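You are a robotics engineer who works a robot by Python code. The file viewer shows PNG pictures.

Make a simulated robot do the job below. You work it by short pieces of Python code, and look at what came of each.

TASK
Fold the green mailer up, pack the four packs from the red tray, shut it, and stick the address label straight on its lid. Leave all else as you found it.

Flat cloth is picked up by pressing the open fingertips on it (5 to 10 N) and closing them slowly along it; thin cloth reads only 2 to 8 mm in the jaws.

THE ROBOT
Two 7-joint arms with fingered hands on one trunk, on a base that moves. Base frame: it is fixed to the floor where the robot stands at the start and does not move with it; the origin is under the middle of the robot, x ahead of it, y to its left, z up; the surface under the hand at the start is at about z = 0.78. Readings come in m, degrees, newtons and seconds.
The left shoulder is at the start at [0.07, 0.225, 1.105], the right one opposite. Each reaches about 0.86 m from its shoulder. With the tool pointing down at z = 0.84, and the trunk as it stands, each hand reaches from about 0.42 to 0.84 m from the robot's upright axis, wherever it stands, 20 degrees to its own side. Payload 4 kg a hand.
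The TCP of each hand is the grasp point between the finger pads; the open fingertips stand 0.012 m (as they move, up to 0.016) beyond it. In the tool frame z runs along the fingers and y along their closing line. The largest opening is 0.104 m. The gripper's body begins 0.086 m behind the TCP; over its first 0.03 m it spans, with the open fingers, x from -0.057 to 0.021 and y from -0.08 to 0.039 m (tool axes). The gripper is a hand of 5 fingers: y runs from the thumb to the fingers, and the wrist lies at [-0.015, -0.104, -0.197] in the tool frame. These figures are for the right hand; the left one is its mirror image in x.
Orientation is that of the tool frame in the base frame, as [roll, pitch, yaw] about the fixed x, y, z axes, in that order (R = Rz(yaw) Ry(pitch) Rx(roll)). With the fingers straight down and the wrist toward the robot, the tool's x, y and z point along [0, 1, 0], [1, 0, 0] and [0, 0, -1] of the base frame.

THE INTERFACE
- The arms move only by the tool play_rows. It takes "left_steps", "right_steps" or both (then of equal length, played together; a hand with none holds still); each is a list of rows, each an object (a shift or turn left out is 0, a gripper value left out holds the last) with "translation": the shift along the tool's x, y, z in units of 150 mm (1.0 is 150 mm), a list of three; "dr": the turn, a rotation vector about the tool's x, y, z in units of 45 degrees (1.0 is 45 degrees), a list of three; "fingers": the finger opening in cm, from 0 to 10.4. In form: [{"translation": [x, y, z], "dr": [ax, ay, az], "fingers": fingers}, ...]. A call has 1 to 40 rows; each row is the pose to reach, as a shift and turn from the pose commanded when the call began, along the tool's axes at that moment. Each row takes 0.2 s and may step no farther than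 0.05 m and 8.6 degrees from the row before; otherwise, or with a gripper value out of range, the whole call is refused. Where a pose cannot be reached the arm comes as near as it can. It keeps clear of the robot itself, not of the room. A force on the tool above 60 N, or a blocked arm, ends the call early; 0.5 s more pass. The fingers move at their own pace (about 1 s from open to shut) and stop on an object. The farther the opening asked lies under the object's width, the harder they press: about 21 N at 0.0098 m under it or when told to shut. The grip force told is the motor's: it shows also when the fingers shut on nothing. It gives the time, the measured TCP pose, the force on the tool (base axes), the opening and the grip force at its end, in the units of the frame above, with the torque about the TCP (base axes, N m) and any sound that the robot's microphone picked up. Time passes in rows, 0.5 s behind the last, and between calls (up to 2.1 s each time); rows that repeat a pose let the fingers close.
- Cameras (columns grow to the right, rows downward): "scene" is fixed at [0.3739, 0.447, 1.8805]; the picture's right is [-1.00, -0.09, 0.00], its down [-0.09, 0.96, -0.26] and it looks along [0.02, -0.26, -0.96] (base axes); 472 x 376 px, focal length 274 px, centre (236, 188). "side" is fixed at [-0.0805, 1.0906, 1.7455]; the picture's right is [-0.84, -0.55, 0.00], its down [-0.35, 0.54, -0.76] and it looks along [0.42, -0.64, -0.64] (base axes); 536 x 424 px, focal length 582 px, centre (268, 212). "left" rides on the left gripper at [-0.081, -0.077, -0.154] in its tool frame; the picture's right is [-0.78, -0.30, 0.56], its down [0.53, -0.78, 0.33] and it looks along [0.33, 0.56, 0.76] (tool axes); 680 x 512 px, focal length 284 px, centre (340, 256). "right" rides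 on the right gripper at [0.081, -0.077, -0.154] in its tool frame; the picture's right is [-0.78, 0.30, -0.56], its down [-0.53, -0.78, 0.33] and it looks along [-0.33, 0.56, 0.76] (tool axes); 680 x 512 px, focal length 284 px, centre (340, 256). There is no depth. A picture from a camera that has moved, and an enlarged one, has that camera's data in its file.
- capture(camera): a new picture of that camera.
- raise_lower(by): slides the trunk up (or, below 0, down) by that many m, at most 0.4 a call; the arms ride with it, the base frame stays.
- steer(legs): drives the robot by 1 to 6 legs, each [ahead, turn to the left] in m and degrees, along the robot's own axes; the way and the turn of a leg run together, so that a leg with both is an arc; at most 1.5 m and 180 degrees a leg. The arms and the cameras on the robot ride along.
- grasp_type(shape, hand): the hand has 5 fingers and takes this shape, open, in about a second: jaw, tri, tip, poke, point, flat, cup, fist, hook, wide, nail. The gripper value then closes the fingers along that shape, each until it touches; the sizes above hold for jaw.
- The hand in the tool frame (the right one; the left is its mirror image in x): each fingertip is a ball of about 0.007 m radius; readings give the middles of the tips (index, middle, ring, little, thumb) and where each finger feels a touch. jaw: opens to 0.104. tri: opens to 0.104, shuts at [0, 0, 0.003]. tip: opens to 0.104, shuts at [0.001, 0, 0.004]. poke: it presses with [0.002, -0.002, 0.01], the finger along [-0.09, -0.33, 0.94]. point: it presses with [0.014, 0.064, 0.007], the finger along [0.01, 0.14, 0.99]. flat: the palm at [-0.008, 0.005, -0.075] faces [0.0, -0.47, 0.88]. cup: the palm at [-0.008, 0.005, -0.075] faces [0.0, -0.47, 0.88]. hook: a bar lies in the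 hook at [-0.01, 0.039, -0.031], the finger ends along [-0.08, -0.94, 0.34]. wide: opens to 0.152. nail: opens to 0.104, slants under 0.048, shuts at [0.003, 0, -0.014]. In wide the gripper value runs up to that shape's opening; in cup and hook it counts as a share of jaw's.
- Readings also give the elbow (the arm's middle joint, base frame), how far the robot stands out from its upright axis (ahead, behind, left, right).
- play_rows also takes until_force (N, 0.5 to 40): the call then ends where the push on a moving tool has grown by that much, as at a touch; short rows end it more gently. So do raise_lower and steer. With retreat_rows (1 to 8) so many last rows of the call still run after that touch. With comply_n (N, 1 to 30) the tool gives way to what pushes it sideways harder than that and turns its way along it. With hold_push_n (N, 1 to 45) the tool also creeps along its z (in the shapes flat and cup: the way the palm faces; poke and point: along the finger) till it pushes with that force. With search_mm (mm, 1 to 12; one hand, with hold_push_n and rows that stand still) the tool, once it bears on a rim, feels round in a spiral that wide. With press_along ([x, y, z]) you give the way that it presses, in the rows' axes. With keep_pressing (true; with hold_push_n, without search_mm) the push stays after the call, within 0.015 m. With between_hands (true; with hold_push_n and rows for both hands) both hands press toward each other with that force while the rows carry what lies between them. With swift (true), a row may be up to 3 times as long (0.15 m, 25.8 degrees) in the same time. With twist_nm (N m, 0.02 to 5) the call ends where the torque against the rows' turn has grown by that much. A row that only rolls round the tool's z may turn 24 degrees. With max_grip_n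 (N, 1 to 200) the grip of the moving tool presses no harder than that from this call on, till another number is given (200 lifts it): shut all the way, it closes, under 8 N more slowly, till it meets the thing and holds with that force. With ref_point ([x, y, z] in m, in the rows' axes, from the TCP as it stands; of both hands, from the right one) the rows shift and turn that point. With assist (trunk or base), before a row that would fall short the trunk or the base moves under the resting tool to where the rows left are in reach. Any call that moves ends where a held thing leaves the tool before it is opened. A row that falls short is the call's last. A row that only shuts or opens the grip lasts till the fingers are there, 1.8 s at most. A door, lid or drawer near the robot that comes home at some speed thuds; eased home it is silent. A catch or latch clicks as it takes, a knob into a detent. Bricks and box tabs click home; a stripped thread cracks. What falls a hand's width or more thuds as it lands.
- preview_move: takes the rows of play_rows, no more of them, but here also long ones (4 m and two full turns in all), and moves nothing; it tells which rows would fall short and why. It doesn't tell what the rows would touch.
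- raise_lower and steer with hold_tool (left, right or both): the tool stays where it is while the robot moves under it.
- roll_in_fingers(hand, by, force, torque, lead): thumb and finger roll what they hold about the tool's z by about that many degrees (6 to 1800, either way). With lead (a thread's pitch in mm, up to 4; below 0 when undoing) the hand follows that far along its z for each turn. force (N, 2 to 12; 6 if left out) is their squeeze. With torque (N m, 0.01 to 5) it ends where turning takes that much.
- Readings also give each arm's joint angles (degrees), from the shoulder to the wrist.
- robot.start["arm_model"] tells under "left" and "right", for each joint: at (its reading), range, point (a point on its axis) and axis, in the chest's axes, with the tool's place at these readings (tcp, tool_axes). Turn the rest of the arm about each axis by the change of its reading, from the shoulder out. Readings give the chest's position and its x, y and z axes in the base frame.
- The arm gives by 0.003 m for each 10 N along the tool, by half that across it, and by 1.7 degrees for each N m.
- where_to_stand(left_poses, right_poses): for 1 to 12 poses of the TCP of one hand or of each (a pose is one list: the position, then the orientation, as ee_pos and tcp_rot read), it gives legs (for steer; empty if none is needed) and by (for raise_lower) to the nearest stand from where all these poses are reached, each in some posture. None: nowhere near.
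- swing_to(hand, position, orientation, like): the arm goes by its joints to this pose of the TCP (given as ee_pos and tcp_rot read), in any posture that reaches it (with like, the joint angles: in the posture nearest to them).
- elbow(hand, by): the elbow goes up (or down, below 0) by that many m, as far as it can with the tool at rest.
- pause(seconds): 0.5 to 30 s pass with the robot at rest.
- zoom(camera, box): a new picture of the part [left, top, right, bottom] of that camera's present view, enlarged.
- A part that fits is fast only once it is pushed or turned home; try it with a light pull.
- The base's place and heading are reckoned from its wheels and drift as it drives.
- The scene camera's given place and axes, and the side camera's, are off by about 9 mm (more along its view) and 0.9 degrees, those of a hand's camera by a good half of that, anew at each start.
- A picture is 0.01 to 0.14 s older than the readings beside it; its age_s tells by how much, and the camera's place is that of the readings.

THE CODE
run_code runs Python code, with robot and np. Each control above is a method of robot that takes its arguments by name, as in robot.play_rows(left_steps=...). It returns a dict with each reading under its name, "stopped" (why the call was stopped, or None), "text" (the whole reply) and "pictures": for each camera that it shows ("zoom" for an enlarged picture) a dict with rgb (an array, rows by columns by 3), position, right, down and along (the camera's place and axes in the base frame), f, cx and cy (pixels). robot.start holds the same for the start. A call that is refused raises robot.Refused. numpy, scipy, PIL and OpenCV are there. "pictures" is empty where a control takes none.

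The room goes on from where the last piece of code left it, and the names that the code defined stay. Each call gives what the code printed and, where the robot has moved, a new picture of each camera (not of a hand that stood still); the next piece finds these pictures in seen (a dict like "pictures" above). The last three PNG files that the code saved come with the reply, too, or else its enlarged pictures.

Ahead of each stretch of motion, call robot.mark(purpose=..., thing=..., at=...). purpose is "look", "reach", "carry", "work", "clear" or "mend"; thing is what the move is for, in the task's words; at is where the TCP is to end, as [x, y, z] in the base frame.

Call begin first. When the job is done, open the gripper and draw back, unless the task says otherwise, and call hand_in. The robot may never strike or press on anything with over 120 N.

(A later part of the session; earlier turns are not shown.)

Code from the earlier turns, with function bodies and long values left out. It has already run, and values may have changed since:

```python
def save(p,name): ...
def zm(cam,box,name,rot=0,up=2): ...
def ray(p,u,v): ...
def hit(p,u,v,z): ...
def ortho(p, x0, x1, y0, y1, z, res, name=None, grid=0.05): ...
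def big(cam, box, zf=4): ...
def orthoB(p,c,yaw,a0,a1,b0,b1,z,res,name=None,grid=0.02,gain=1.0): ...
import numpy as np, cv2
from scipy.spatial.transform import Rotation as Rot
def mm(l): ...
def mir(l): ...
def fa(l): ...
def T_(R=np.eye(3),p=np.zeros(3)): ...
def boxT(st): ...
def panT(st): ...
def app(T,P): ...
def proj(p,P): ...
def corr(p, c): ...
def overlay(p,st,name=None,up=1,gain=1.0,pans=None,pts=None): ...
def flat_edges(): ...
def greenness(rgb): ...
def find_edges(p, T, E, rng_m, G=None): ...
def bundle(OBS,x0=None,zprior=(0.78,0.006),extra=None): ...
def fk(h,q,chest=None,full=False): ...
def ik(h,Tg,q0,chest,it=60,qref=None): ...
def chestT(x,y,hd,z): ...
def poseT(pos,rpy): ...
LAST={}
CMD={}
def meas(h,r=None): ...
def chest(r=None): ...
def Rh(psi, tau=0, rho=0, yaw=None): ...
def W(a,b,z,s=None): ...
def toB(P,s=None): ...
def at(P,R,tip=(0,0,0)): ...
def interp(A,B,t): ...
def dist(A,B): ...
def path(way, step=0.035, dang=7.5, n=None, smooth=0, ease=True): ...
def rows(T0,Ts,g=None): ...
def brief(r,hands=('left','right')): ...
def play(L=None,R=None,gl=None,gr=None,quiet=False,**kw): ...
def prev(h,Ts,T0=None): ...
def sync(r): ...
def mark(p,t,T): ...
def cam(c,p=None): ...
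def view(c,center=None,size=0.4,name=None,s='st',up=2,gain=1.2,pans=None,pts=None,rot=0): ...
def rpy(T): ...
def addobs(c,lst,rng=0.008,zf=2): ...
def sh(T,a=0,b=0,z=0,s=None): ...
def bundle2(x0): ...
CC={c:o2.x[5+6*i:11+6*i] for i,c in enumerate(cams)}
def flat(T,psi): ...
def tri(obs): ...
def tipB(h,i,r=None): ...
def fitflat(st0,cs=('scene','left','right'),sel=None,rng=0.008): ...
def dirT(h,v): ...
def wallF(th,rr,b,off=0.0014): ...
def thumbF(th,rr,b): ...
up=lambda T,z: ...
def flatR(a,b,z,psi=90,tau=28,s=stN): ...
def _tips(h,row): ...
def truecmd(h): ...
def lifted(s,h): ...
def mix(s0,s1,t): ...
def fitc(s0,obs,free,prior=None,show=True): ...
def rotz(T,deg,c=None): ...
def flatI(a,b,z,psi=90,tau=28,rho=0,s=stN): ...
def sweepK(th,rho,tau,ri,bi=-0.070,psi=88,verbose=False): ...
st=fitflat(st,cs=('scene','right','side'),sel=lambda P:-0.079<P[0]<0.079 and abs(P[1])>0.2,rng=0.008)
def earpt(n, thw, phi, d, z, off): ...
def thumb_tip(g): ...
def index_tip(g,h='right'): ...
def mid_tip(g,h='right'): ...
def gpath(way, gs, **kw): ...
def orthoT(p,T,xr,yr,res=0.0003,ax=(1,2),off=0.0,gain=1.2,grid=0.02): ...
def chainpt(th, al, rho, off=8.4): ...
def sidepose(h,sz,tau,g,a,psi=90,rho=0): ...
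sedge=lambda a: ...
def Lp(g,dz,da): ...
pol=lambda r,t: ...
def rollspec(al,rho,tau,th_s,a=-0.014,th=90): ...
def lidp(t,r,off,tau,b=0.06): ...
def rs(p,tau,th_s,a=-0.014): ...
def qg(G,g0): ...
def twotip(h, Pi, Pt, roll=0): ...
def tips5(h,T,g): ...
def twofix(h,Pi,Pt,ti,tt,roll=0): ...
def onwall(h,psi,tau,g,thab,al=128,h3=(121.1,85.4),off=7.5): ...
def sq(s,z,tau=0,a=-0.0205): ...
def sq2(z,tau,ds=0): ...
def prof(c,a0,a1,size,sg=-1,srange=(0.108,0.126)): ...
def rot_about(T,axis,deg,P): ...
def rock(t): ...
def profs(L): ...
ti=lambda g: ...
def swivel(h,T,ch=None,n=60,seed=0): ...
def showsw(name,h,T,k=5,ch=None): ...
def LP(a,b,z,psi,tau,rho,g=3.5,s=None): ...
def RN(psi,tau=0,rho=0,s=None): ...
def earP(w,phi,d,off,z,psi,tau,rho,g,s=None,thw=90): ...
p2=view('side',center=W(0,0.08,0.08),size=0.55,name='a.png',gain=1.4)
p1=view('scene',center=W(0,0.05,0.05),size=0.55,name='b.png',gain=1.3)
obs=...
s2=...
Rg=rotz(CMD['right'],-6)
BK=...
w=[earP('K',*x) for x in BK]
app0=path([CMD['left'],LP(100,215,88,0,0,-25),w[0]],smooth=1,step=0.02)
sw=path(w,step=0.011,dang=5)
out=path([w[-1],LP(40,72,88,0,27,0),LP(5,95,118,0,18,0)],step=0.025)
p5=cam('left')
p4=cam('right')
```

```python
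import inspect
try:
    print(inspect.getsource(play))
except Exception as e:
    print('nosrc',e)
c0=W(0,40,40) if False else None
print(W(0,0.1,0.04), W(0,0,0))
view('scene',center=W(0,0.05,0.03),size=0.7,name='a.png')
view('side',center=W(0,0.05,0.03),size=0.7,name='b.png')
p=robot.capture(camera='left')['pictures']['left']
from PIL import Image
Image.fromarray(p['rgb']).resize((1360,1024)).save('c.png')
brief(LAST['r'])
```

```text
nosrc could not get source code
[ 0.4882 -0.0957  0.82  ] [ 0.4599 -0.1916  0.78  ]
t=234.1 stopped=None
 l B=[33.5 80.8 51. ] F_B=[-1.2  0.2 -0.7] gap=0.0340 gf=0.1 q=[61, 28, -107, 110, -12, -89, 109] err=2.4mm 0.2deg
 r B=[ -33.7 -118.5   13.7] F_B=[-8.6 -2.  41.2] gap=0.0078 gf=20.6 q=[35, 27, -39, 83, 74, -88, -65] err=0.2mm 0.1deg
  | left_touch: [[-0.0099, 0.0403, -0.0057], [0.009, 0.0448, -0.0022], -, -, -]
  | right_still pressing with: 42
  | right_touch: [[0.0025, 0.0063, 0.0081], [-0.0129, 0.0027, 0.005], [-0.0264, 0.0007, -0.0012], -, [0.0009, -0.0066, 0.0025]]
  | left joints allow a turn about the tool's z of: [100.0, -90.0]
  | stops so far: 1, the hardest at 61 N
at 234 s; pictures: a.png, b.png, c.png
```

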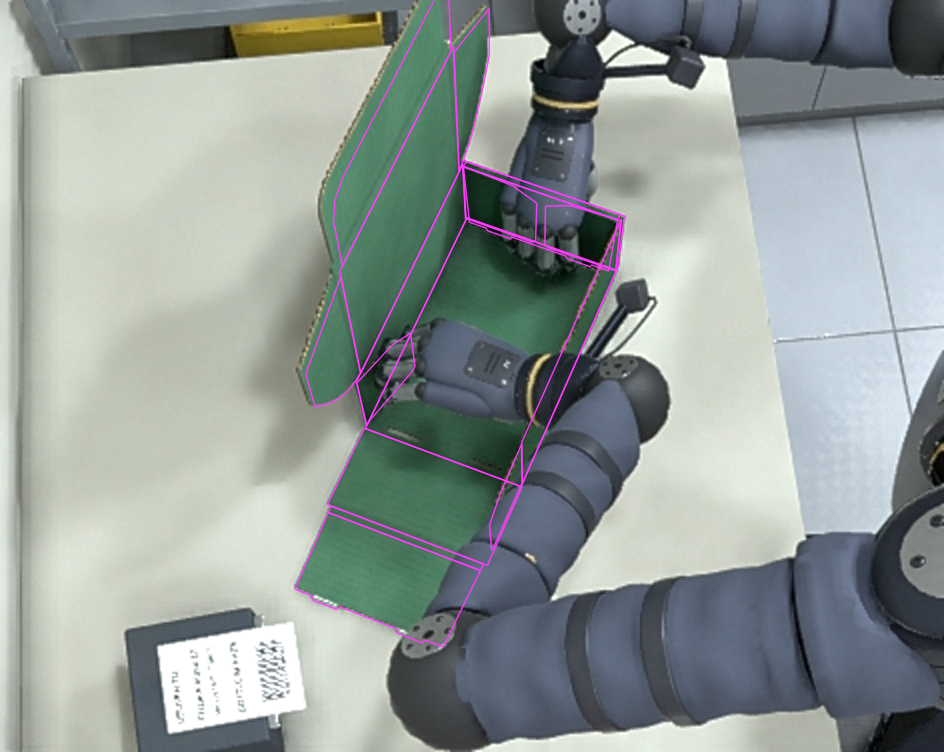

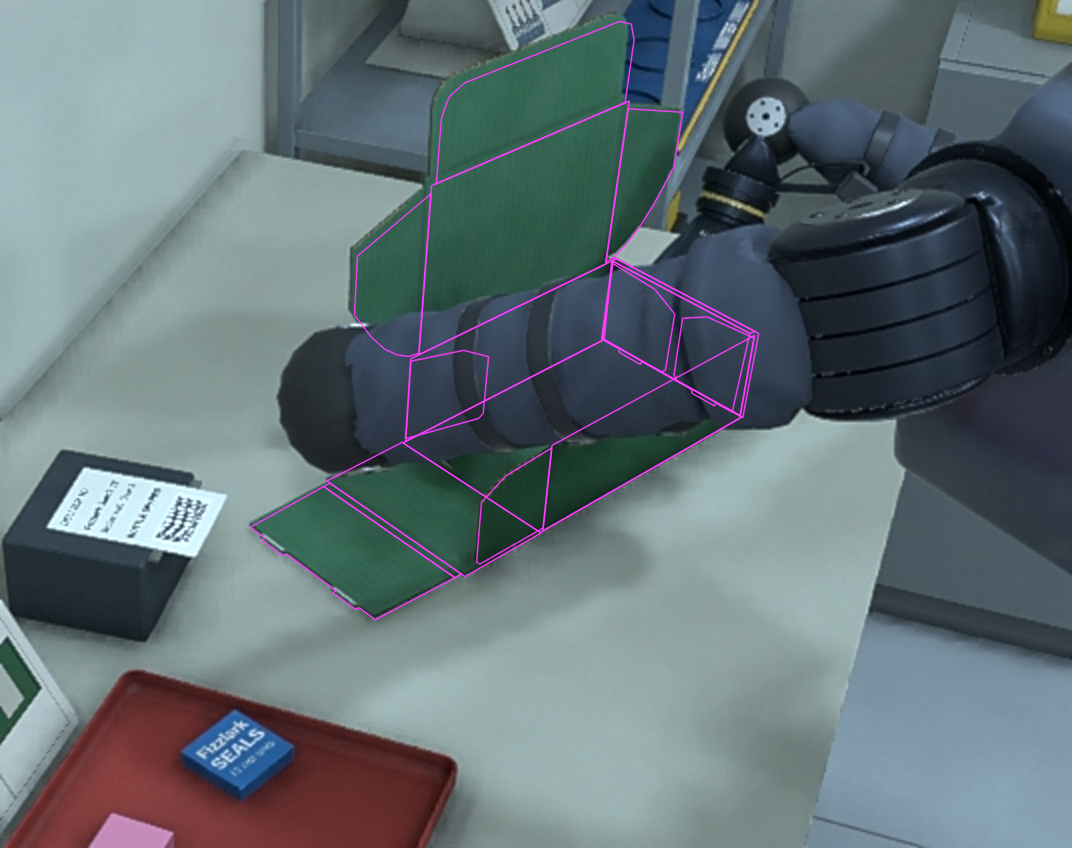

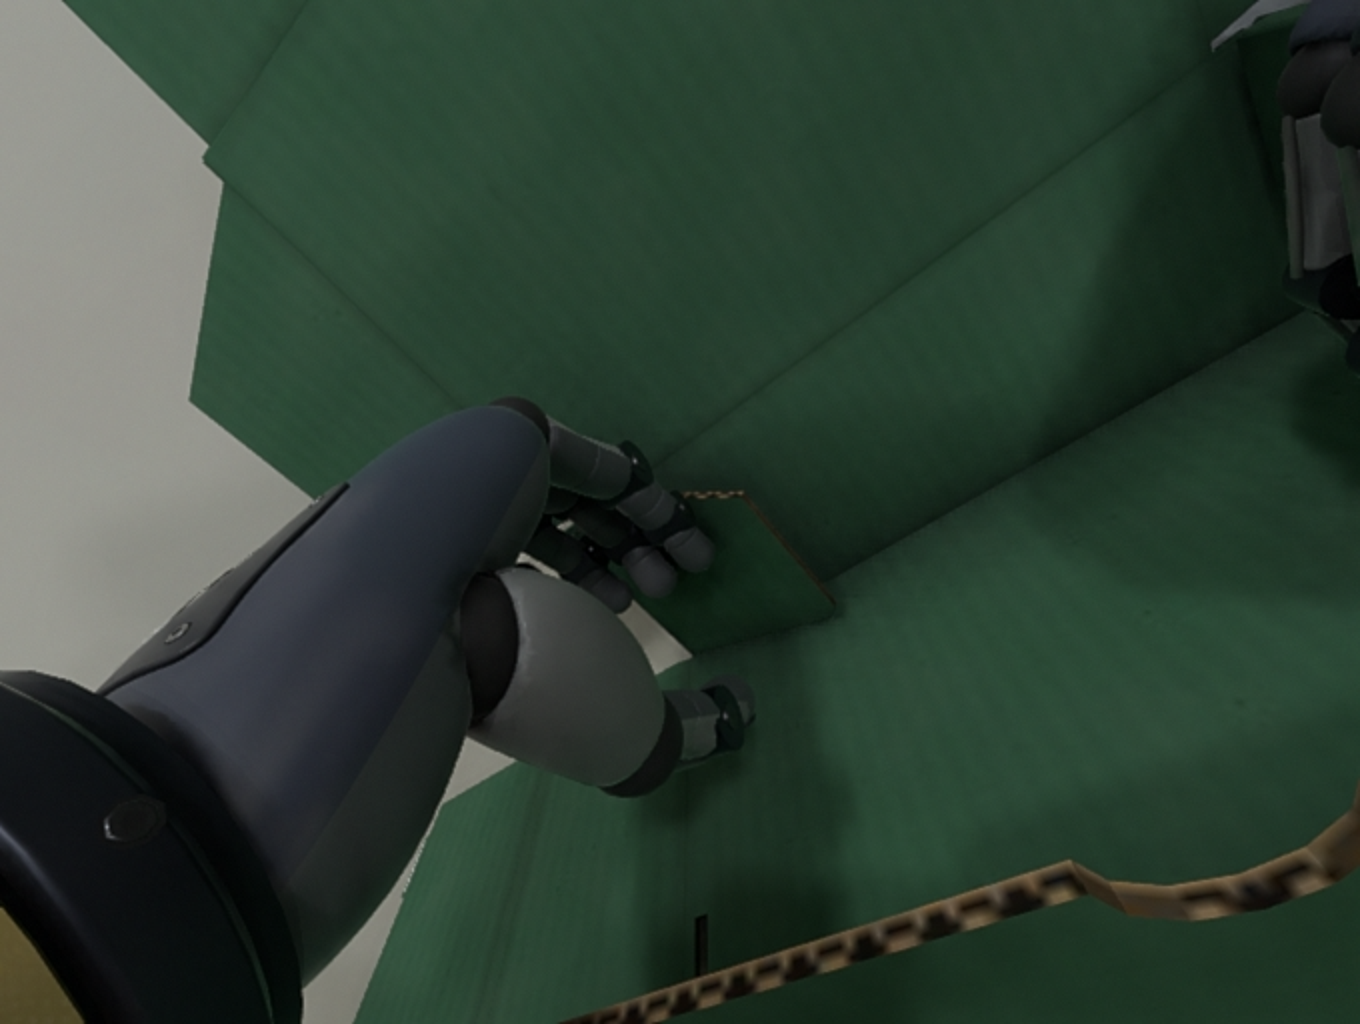

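```python
import dis
np.set_printoptions(precision=3,suppress=True,linewidth=160)
for args in [(0,0,0),(0,30,0),(0,0,20),(90,0,0),(-90,30,0)]:
    R=Rh(*args,yaw=0); print(args,'\n x',R[:,0],'y',R[:,1],'z',R[:,2])
x=LP(40,72,88,0,27,0); print(type(x), x)
print(type(out), len(out), type(out[0]))
x=earP('F',0,48,28,60,0,8,0,6.5); print(type(x),x)
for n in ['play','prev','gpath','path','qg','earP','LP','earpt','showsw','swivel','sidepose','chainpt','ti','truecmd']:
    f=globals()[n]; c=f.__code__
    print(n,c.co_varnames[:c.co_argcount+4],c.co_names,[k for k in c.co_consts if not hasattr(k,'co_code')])
```

```text
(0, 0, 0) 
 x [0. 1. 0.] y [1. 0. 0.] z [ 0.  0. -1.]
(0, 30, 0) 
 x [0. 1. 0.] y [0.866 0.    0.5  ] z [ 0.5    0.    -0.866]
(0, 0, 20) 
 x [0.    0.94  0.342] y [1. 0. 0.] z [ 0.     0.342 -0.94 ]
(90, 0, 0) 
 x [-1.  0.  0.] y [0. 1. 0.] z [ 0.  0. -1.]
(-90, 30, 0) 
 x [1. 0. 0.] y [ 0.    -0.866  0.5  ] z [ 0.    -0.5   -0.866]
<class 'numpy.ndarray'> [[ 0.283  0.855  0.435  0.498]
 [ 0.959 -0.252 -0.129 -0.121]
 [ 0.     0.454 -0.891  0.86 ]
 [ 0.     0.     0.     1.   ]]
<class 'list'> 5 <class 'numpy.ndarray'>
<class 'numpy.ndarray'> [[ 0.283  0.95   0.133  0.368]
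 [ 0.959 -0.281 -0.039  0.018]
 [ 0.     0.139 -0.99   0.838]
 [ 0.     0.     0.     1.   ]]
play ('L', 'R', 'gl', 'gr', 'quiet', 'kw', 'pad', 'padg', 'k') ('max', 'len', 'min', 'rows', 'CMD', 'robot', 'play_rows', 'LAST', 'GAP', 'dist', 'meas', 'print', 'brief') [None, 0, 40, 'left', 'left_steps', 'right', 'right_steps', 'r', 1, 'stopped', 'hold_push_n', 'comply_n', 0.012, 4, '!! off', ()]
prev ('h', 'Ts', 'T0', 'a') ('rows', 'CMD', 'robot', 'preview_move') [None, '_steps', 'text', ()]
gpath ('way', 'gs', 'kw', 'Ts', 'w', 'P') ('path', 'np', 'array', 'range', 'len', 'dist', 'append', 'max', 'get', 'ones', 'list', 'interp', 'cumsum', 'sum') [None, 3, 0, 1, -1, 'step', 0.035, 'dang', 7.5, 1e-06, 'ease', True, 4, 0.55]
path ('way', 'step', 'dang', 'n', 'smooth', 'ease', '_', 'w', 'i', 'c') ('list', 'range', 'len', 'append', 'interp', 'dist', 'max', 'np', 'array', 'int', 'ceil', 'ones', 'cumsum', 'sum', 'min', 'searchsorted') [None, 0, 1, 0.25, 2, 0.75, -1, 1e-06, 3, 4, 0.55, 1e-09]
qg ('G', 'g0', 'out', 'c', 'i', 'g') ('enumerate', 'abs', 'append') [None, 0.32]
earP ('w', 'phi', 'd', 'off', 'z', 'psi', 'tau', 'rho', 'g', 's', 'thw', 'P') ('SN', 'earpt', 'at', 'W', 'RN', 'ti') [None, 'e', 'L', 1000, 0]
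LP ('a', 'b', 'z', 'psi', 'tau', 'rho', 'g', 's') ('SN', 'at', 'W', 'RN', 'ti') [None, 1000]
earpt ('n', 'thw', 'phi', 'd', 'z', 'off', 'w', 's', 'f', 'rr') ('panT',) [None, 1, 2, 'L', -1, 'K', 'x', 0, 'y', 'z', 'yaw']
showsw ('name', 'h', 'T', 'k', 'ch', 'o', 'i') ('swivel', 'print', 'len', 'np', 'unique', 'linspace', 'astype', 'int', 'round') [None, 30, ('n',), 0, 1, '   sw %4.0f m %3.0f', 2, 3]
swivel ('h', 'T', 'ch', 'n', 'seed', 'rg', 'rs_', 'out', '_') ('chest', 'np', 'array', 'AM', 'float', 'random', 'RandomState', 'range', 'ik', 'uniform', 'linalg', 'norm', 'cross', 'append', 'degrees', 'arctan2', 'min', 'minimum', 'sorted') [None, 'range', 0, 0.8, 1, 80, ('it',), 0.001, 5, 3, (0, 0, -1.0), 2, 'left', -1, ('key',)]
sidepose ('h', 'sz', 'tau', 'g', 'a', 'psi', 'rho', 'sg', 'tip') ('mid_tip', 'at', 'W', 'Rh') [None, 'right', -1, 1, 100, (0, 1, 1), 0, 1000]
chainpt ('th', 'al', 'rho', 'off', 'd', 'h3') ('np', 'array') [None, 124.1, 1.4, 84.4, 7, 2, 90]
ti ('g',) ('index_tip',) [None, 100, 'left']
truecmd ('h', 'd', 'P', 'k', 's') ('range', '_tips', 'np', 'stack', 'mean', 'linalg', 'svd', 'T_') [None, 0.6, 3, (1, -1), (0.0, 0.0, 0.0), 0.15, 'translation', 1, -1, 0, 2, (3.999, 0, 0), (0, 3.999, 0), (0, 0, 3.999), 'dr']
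at 234 s; pictures: none, as the robot has not moved
```

```python
FR=[(0,48,28,60,0,8,0,6.5),(12,48,11,58,0,8,0,6.5),(40,48,10,58,0,8,0,6.3),(65,48,8.4,58,0,8,0,5.8),(90,48,8.4,58,0,7,0,5.4),(115,48,8.4,58,0,5,0,5.0),(140,48,8.4,58,0,2,0,3.9),(167,48,8.4,58,0,0,0,1.8)]
way=[CMD['left'],LP(40,72,88,0,27,0),LP(5,95,118,0,18,0),LP(-60,140,105,0,14,0,5),LP(-107,169,95,0,8,0,6.5)]+[earP('F',*w) for w in FR]
print(prev('left',way[1:]))
AMl=robot.start['arm_model']['left']
print(type(AMl), AMl.keys() if isinstance(AMl,dict) else None)
print([j['range'] for j in AMl['joints']] if 'joints' in AMl else AMl)
for nm,T in [('psi0',way[5]),('psi-45',LP(-130,140,50,-45,20,0,3)),('psi-90',LP(-150,170,45,-90,20,0,3)),('end-90',LP(-58,73,45,-90,15,0,2)),('tip',sidepose('left',(290,10),35,3,-0.03,psi=-90))]:
    showsw(nm,'left',T,k=7)
print(toB(sidepose('left',(290,10),35,3,-0.03,psi=-90)[:3,3]))
```

```text
left hand would fall short: row 4 (row 4: joint 4 at its end (1 is at the shoulder); short by 0.032 m and 3.0 degrees; another posture of the arm reaches the last pose; with assist the robot looks for a place from which the rows are in reach)
left fingertips at the last pose, as now bent (base frame): [[0.432, -0.104, 0.838], [0.436, -0.087, 0.838], [0.442, -0.071, 0.842], [0.448, -0.058, 0.854], [0.385, -0.084, 0.839]]
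<class 'dict'> dict_keys(['at', 'range', 'point', 'axis', 'slides', 'tcp', 'tool_axes'])
{'at': [63.7, 53.68, -38.64, 113.14, 58.06, -96.73, 41.4], 'range': [[-66.0, 170.0], [-23.0, 147.0], [-147.0, 147.0], [2.0, 144.0], [-164.0, 164.0], [-115.0, 115.0], [-172.0, 172.0]], 'point': [[0.0698, 0.155, 0.0001], [0.0698, 0.225, 0.0001], [0.1224, 0.3048, -0.0259], [0.261, 0.4835, -0.077], [0.329, 0.4302, -0.0243], [0.4396, 0.2918, 0.09], [0.4727, 0.2918, 0.0461]], 'axis': [[0.0, -1.0, 0.0], [0.443, 0.0, 0.8965], [-0.531, -0.8057, 0.2624], [0.2875, -0.4626, -0.8386], [-0.5243, 0.6567, -0.542], [-0.528, -0.7501, -0.3981], [-0.602, 0.0, 0.7985]], 'slides': [False, False, False, False, False, False, False], 'tcp': [0.544, 0.2768, -0.1072], 'tool_axes': [[0.0001, 1.0, 0.0], [1.0, -0.0001, 0.0002], [0.0002, 0.0, -1.0]]}
psi0 0
psi-45 17
   sw  -19 m   2 [-24 -21  18 135  41 -81 -65] [0.   0.12 0.91]
   sw  -18 m   2 [-25 -21  18 135  41 -81 -65] [0.   0.12 0.91]
   sw  -17 m   4 [-25 -19  17 135  41 -80 -64] [0.   0.13 0.91]
   sw   16 m   9 [-30   9   2 135  43 -59 -39] [0.03 0.29 0.91]
   sw   38 m   9 [-29  29  -8 135  37 -45 -19] [0.09 0.38 0.94]
   sw   73 m   2 [168 121 144 135   7 -31  32] [0.23 0.45 1.02]
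   sw  120 m   7 [  79   61 -140  135  -38  -45  105] [0.4  0.39 1.16]
psi-90 9
   sw    3 m   2 [  -5    1   20  116   65 -113  -78] [0.14 0.2  0.87]
   sw    5 m   4 [  -5    3   19  116   66 -111  -77] [0.14 0.21 0.87]
   sw    7 m   5 [  -6    4   18  116   67 -110  -76] [0.14 0.22 0.88]
   sw   12 m  10 [  -7    8   15  116   70 -105  -75] [0.15 0.24 0.88]
   sw   38 m  28 [-10  29   1 116  84 -84 -70] [0.18 0.35 0.92]
   sw   40 m  28 [-10  30   0 116  84 -82 -70] [0.18 0.35 0.92]
   sw   98 m  28 [ 33  71 -71 116 123 -33 -83] [0.32 0.45 1.1 ]
end-90 15
   sw  -19 m   3 [  12  -14   13  102   38 -112  -80] [0.2  0.08 0.9 ]
   sw    2 m  16 [ 11   1  -1 102  54 -99 -68] [0.22 0.16 0.88]
   sw   12 m  23 [ 11   9  -7 102  61 -92 -63] [0.24 0.2  0.89]
   sw   32 m  37 [ 15  24 -22 102  72 -78 -57] [0.28 0.27 0.92]
   sw   78 m  42 [ 46  48 -71 102  99 -41 -54] [0.39 0.34 1.05]
   sw  128 m   4 [  95   37 -140  102 -160  -16 -129] [0.47 0.26 1.22]
   sw  133 m   2 [  98   34 -145  102 -147  -18 -140] [0.47 0.25 1.23]
tip 11
   sw  -26 m   2 [  10  -21   -3   77  -91 -102   95] [0.17 0.05 0.91]
   sw  -26 m   2 [  10  -21   -3   77  -91 -102   95] [0.17 0.05 0.91]
   sw  -24 m   3 [  10  -20   -4   77  -90 -103   95] [0.17 0.05 0.9 ]
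   sw  -24 m   3 [  10  -20   -4   77  -90 -103   95] [0.17 0.05 0.9 ]
   sw  -23 m   4 [  10  -19   -5   77  -89 -104   95] [0.17 0.05 0.9 ]
   sw  -19 m   6 [  11  -17   -8   77  -86 -106   95] [0.18 0.06 0.9 ]
   sw   -9 m   2 [  12  -11  -16   77  -78 -113   96] [0.2  0.09 0.89]
[-0.03   0.27   0.001]
at 234 s; pictures: scene, side
```

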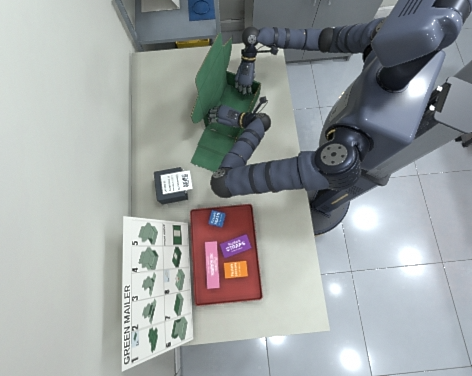

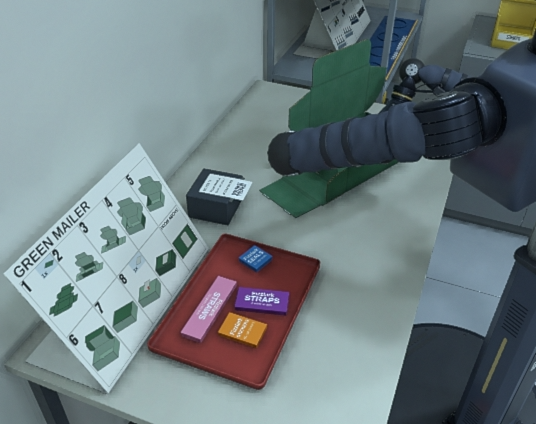

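```python
def simq(h,Ts,q0=None,show=1):
    q=np.array(LAST['r'][h+'_joints'] if q0 is None else q0,float); ch=chest(); o=[]
    for i,T in enumerate(Ts):
        res=ik(h,T,q,ch)
        q=res[0] if isinstance(res,tuple) else res
        o.append(q.copy())
        if show and (i%show==0 or i==len(Ts)-1): print(i,np.round(q).astype(int),res[1:] if isinstance(res,tuple) else '')
    return o
print([k for k in LAST['r'].keys()])
wayA=[CMD['left'],LP(40,72,88,0,27,0),LP(5,95,120,-15,20,0,3.5),LP(-70,140,124,-55,18,0,4.5),LP(-138,168,104,-85,18,0,5),LP(-148,168,48,-90,18,0,5)]
for T,g in zip(wayA,[3.5,3.5,3.5,4.5,5,5]):
    print(np.round(np.array(tips5('left',T,g)),3).tolist())
```

```text
['stopped', 'text', 'clock', 'left_ee_pos', 'left_tcp_rot', 'left_contact_force', 'left_ft_torque', 'left_finger_gap', 'left_finger_force', 'left_shape', 'left_fingertips', 'left_touch', 'left_joint angles', 'left_elbow', 'right_ee_pos', 'right_tcp_rot', 'right_contact_force', 'right_still pressing with', 'right_ft_torque', 'right_finger_gap', 'right_finger_force', 'right_shape', 'right_fingertips', 'right_touch', 'right_joint angles', 'right_elbow', "left joints allow a turn about the tool's z of", 'trunk travel left (down, up)', 'robot x, y, heading', 'stands out', 'chest position', 'chest axes', 'stops so far', 'pictures']
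[[58, 75, 58], [59, 92, 58], [57, 108, 62], [52, 124, 74], [15, 81, 34]]
[[40, 72, 88], [40, 89, 88], [39, 105, 92], [34, 121, 104], [-5, 78, 66]]
[[5, 95, 120], [10, 111, 120], [13, 127, 124], [14, 143, 137], [-39, 113, 104]]
[[-70, 140, 124], [-56, 149, 124], [-43, 159, 128], [-32, 171, 141], [-98, 190, 106]]
[[-138, 168, 104], [-121, 169, 104], [-105, 171, 108], [-90, 176, 121], [-137, 230, 85]]
[[-148, 168, 48], [-131, 168, 48], [-115, 168, 52], [-99, 171, 65], [-142, 230, 29]]
at 234 s; pictures: none, as the robot has not moved
```

```python
def earphi(T,g,H=(-78.,121.2)):
    P=np.array(tips5('left',T,g),float)[:4]
    yv=np.array([T[:3,1]@ (W(1,0,0)-W(0,0,0)),T[:3,1]@(W(0,1,0)-W(0,0,0))]); yv/=np.linalg.norm(yv)
    C=[(p[:2],7,i) for i,p in enumerate(P)]+[(p[:2]+6*yv,8,i) for i,p in enumerate(P) if i<3]
    best=(-99,None,None)
    for c,r,i in C:
        v=c-np.array(H); d=np.hypot(*v); ph=np.degrees(np.arctan2(v[0],v[1]))
        rr=r+1.35
        if d<rr: continue
        dd=np.sqrt(d*d-rr*rr)
        if dd<=74: f=ph+np.degrees(np.arcsin(rr/d))
        elif d<74+rr: f=ph+np.degrees(np.arccos((d*d+74**2-rr*rr)/(2*d*74))); dd=74
        else: continue
        if f>best[0]: best=(round(f,1),round(dd),i)
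    return best
SW=[(-148,168,48,-90,18,0,5),(-132,169,46,-90,18,0,5),(-112,168,46,-90,18,0,5),(-88,163,46,-90,18,0,5),(-62,154,46,-90,18,0,5),(-42,143,46,-90,18,0,5),(-33,128,46,-90,18,0,5),(-34,108,46,-90,18,0,5),(-44,91,46,-90,18,0,5),(-59,80,46,-90,18,0,5)]
for w in SW: print(w[:2],earphi(LP(*w),5))
Ts=path(wayA)+path([LP(*w) for w in SW])
print(len(Ts))
qs=simq('left',Ts,q0=LAST['r']['left_joint angles'],show=3)
print(prev('left',Ts[:40]))
```

```text
(-148, 168) (np.float64(-14.0), 53, 3)
(-132, 169) (np.float64(3.8), 50, 3)
(-112, 168) (np.float64(26.0), 51, 3)
(-88, 163) (np.float64(49.1), 59, 3)
(-62, 154) (np.float64(71.0), 55, 2)
(-42, 143) (np.float64(84.7), 70, 2)
(-33, 128) (np.float64(101.0), 44, 0)
(-34, 108) (np.float64(124.8), 47, 0)
(-44, 91) (np.float64(147.6), 49, 0)
(-59, 80) (np.float64(168.7), 50, 0)
23
0 [  62   29 -106  113   -9  -91  107] (np.float64(1.901074813626436e-06), array([[ 0.118,  0.122,  1.205],
       [ 0.144,  0.187,  1.205],
       [ 0.233,  0.203,  1.164],
       [ 0.44 ,  0.221,  1.06 ],
       [ 0.416,  0.13 ,  1.023],
       [ 0.333, -0.056,  0.968],
       [ 0.381, -0.07 ,  0.945]]))
3 [  71   44 -106  131    2  -76   96] (np.float64(4.333279861777128e-05), array([[ 0.118,  0.122,  1.205],
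       [ 0.144,  0.187,  1.205],
       [ 0.232,  0.227,  1.182],
       [ 0.443,  0.302,  1.121],
       [ 0.422,  0.208,  1.09 ],
       [ 0.341,  0.018,  1.045],
       [ 0.38 , -0.007,  1.015]]))
6 [  77   61 -113  135    0  -46   83] (np.float64(2.910639460871445e-05), array([[0.118, 0.122, 1.205],
       [0.144, 0.187, 1.205],
       [0.22 , 0.25 , 1.194],
       [0.405, 0.385, 1.158],
       [0.404, 0.292, 1.117],
       [0.364, 0.097, 1.05 ],
       [0.391, 0.06 , 1.019]]))
9 [  93   71 -129  132   13  -15   59] (np.float64(0.0002806563323001873), array([[0.118, 0.122, 1.205],
       [0.144, 0.187, 1.205],
       [0.208, 0.263, 1.206],
       [0.37 , 0.428, 1.198],
       [0.391, 0.344, 1.146],
       [0.396, 0.155, 1.052],
       [0.408, 0.112, 1.02 ]]))
12 [ 100   73 -139  126  -38   14   97] (np.float64(5.43512604843051e-05), array([[0.118, 0.122, 1.205],
       [0.144, 0.187, 1.205],
       [0.205, 0.265, 1.21 ],
       [0.36 , 0.438, 1.209],
       [0.393, 0.363, 1.15 ],
       [0.426, 0.187, 1.037],
       [0.421, 0.143, 1.006]]))
15 [  81   69 -127  116  -29   23   76] (np.float64(3.538065495297679e-06), array([[0.118, 0.122, 1.205],
       [0.144, 0.187, 1.205],
       [0.21 , 0.261, 1.199],
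       [0.375, 0.422, 1.173],
       [0.407, 0.354, 1.105],
       [0.44 , 0.19 , 0.977],
       [0.427, 0.146, 0.946]]))
18 [  80   60 -121  102  -23   29   76] (np.float64(7.390946616230782e-06), array([[0.118, 0.122, 1.205],
       [0.144, 0.187, 1.205],
       [0.221, 0.249, 1.196],
       [0.408, 0.382, 1.165],
       [0.453, 0.317, 1.101],
       [0.51 , 0.158, 0.975],
       [0.498, 0.114, 0.944]]))
21 [  81   49 -120   98  -22   24   81] (np.float64(5.117371618772637e-06), array([[0.118, 0.122, 1.205],
       [0.144, 0.187, 1.205],
       [0.231, 0.233, 1.194],
       [0.441, 0.325, 1.158],
       [0.477, 0.253, 1.097],
       [0.516, 0.086, 0.975],
       [0.504, 0.042, 0.944]]))
22 [  81   49 -121  101  -22   21   82] (np.float64(1.3637287149073442e-06), array([[0.118, 0.122, 1.205],
       [0.144, 0.187, 1.205],
       [0.232, 0.232, 1.195],
       [0.442, 0.324, 1.159],
       [0.473, 0.25 , 1.097],
       [0.5  , 0.08 , 0.975],
       [0.488, 0.037, 0.944]]))
every row is in reach
left fingertips at the last pose, as now bent (base frame): [[0.428, -0.092, 0.824], [0.444, -0.096, 0.824], [0.461, -0.1, 0.828], [0.475, -0.102, 0.84], [0.447, -0.047, 0.809]]
at 234 s; pictures: scene, side
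```

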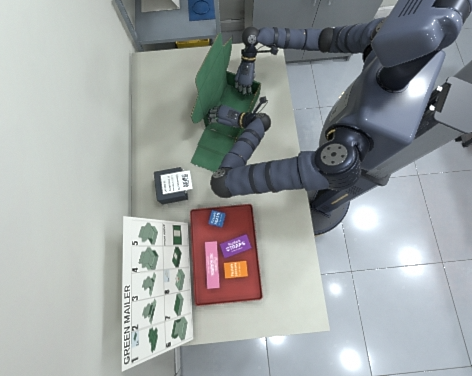

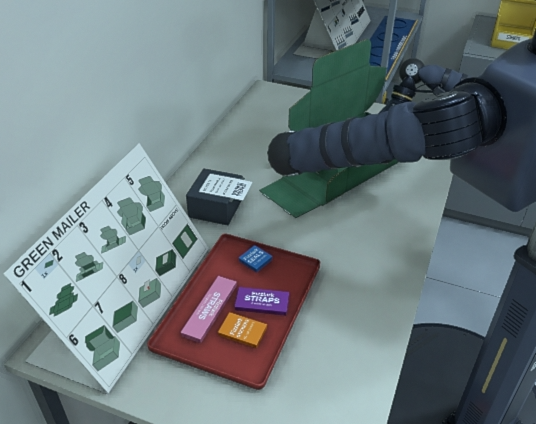

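```python
wayA=[CMD['left'],LP(40,72,90,0,27,0),LP(5,95,124,-15,20,0,3.5),LP(-70,140,130,-55,18,0,4.5),LP(-142,168,112,-85,18,0,5),LP(-148,168,48,-90,18,0,5)]
Ts,G=gpath(wayA,[3.5,3.5,3.5,4.5,5,5],smooth=1)
G=qg(G,3.5)
for T,g in zip(Ts,G): print(round(g,1),np.array(tips5('left',T,g))[[0,3,4]].round().tolist())
mark('reach','left front ear of the green mailer',Ts[-1])
r=play(L=Ts,gl=G)
```

```text
3.5 [[49, 73, 74], [43, 122, 90], [5, 80, 51]]
3.5 [[30, 78, 100], [29, 127, 116], [-15, 88, 79]]
3.5 [[15, 88, 115], [20, 137, 131], [-30, 104, 97]]
3.5 [[0, 98, 121], [11, 145, 137], [-43, 118, 104]]
3.5 [[-15, 107, 125], [3, 153, 142], [-55, 133, 109]]
3.9 [[-27, 115, 127], [-4, 157, 144], [-67, 148, 110]]
3.9 [[-42, 123, 128], [-13, 163, 144], [-78, 162, 111]]
4.3 [[-56, 131, 128], [-22, 166, 145], [-89, 176, 111]]
4.3 [[-73, 139, 127], [-34, 170, 143], [-99, 188, 109]]
4.3 [[-89, 148, 125], [-47, 173, 142], [-109, 200, 108]]
4.8 [[-106, 153, 121], [-61, 173, 138], [-121, 212, 103]]
4.8 [[-124, 161, 116], [-77, 175, 133], [-131, 221, 98]]
4.8 [[-141, 168, 99], [-93, 175, 115], [-140, 228, 80]]
4.8 [[-147, 169, 67], [-98, 174, 83], [-142, 229, 48]]
4.8 [[-148, 169, 48], [-99, 172, 64], [-142, 229, 29]]
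t=240.4 stopped=None
 l B=[-143.1  200.2   41.4] F_B=[ 0.4 -1.  -0.3] gap=0.0460 gf=0.2 q=[24, 71, -60, 116, 117, -37, -79] err=1.4mm 0.6deg
 r B=[ -33.4 -118.3   13.5] F_B=[-8.6 -1.9 41.4] gap=0.0078 gf=21.4 q=[35, 27, -40, 83, 75, -88, -65] err=0.5mm 0.2deg
  | right_still pressing with: 42
  | right_touch: [[0.0026, 0.0063, 0.0075], [-0.0133, 0.0031, 0.0044], [-0.0266, 0.0008, -0.0006], -, [0.0008, -0.0064, 0.0022]]
  | left joints allow a turn about the tool's z of: [210.0, -20.0]
  | stops so far: 1, the hardest at 61 N
at 240 s; pictures: scene, left, side
```

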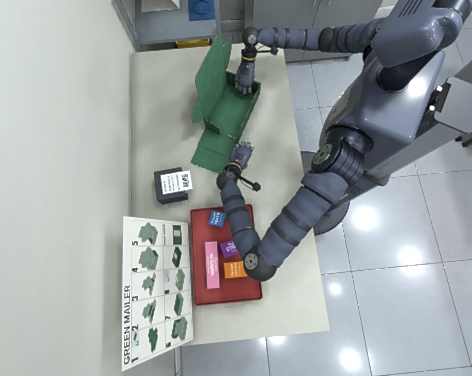

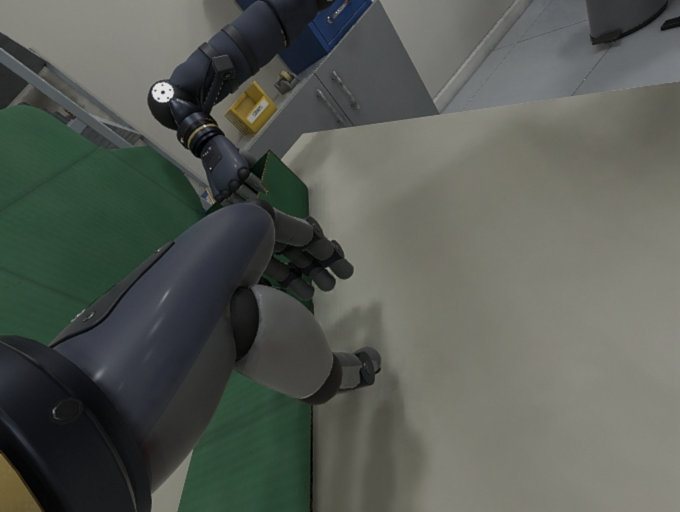

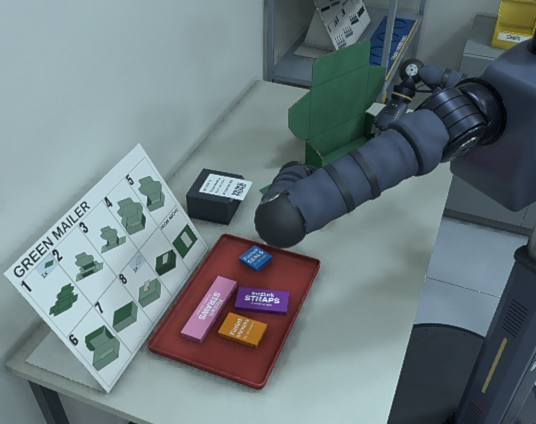

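```python
st['eKL']=85
view('scene',center=W(0,0.1,0.04),size=0.36,name='a.png',pans=[])
view('scene',center=W(0,0.1,0.04),size=0.36,name='b.png')
view('side',center=W(0,0.1,0.04),size=0.36,name='c.png')
print(LAST['r']['left_elbow'])
```

```text
[0.3169, 0.4457, 1.0988]
at 240 s; pictures: a.png, b.png, c.png
```

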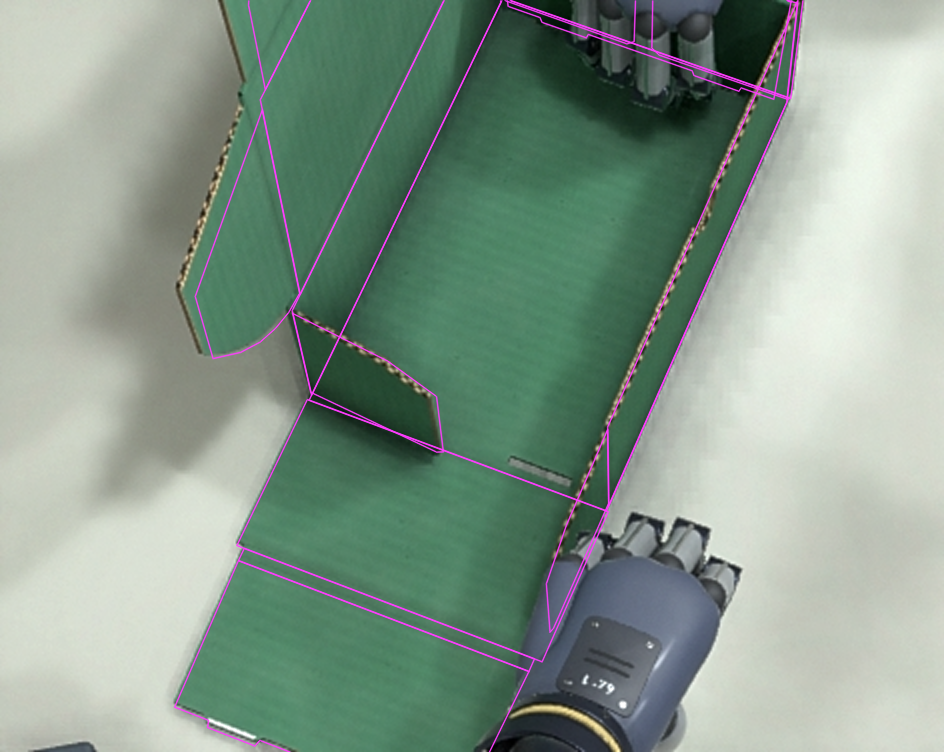

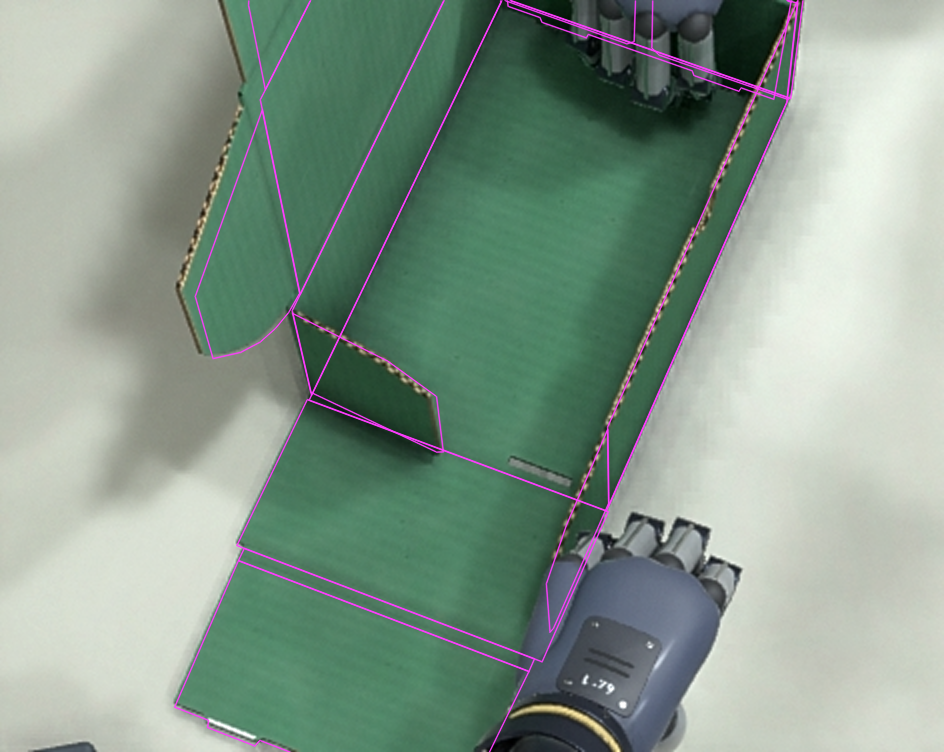

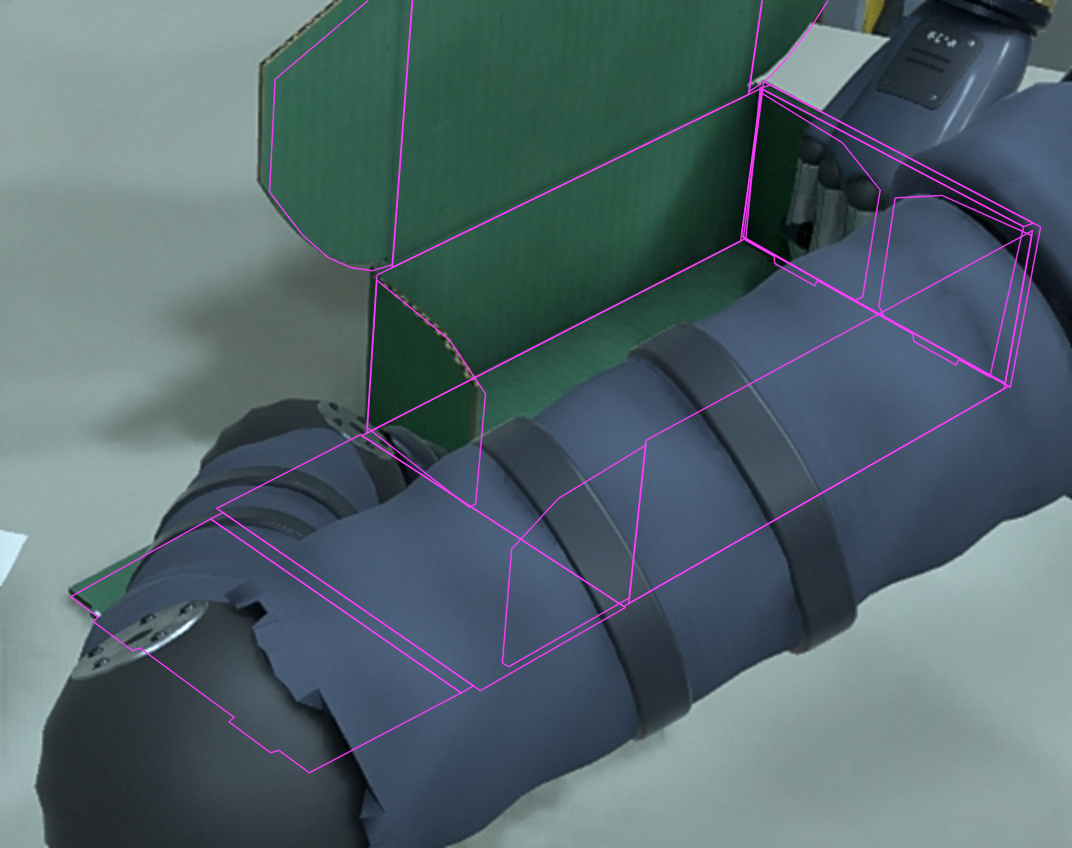

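```python
SW=[(-148,168,48),(-132,169,46),(-112,168,46),(-88,163,46),(-64,154,46),(-46,143,46),(-38,128,46),(-37,108,46),(-45,91,46),(-59,80,46)]
way=[LP(*w,-90,18,0,4.8) for w in SW]
Ts=path(way,step=0.014,smooth=1)
print(len(Ts),[earphi(T,4.8)[0] for T in Ts])
mark('work','fold the left front ear of the green mailer in',Ts[-1])
r=play(L=Ts)
view('scene',center=W(0,0.1,0.04),size=0.4,name='a.png')
```

```text
14 [np.float64(-6.3), np.float64(9.5), np.float64(24.0), np.float64(38.2), np.float64(50.5), np.float64(62.0), np.float64(73.3), np.float64(82.3), np.float64(94.0), np.float64(112.2), np.float64(129.7), np.float64(145.0), np.float64(160.3), np.float64(168.7)]
t=244.2 stopped=None
 l B=[-53.5 111.2  40.4] F_B=[0.5 0.4 0.1] gap=0.0470 gf=0.0 q=[38, 50, -64, 101, 105, -43, -64] err=0.7mm 0.6deg
 r B=[ -33.3 -118.3   13.5] F_B=[-8.  -2.1 39.7] gap=0.0078 gf=21.0 q=[35, 27, -40, 83, 74, -88, -65] err=0.6mm 0.2deg
  | left_touch: [[-0.0156, 0.0419, -0.0225], -, -, -, -]
  | right_still pressing with: 42
  | right_touch: [[0.002, 0.0062, 0.0075], [-0.0123, 0.0036, 0.0055], [-0.0277, 0.001, -0.001], -, [0.0013, -0.0061, 0.0013]]
  | left joints allow a turn about the tool's z of: [160.0, -20.0]
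  | stops so far: 1, the hardest at 61 N
at 244 s; pictures: scene, left, side, a.png
```

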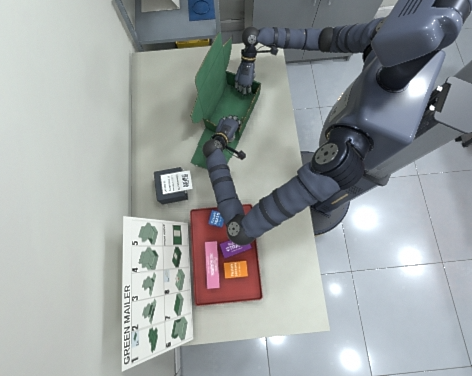

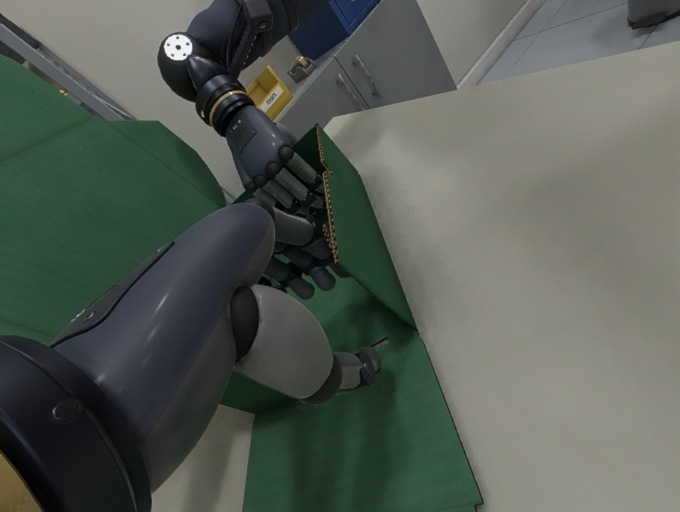

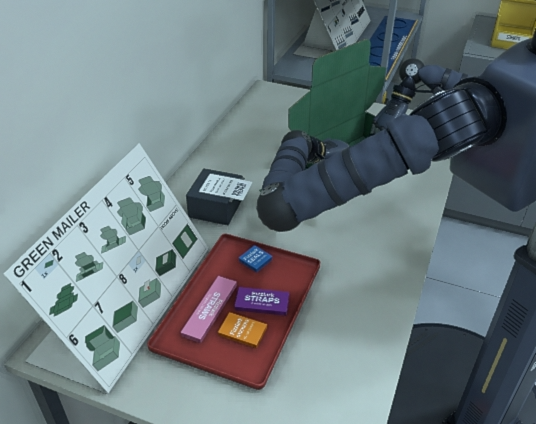

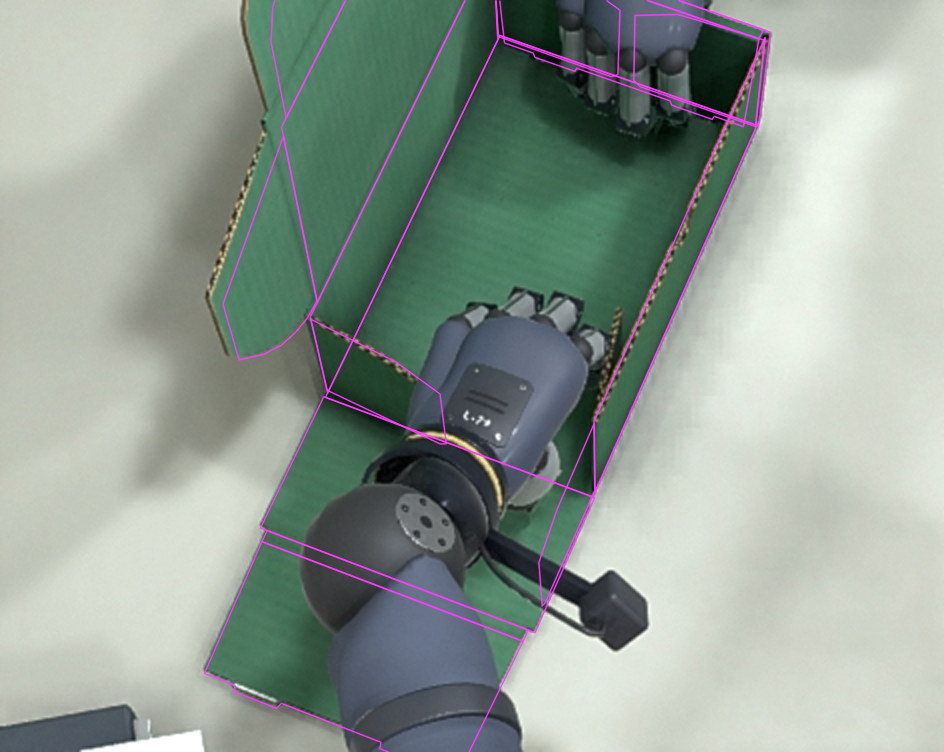

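```python
LAB={}
pc=cam('scene'); ps=cam('side')
print(type(pc), pc.keys())
for c,p in (('scene',pc),('side',ps)):
    uv=proj(p,np.array([0.65,0.185,0.85])); print(c,uv)
def zoomat(c,P,half):
    p=cam(c); u,v=np.ravel(proj(p,np.array(P)))[:2]
    H,Wd=p['rgb'].shape[:2]; hw=half; hh=half*H/Wd
    box=[int(u-hw),int(v-hh),int(u+hw),int(v+hh)]
    z=robot.zoom(camera=c,box=box)['pictures']['zoom']
    return corr(z,CC[c])
LAB['scene']=zoomat('scene',(0.66,0.19,0.85),39); LAB['side']=zoomat('side',(0.66,0.19,0.84),45)
for c,n in (('scene','a.png'),('side','b.png')):
    im=Image.fromarray(LAB[c]['rgb']); print(im.size); im.resize((im.size[0]*2,im.size[1]*2),Image.BICUBIC).save(n)
```

```text
<class 'dict'> dict_keys(['position', 'right', 'down', 'along', 'f', 'cx', 'cy', 'age_s', 'rgb'])
scene [173.978 183.468]
side [222.076 188.328]
(472, 376)
(536, 424)
at 244 s; pictures: a.png, b.png
```

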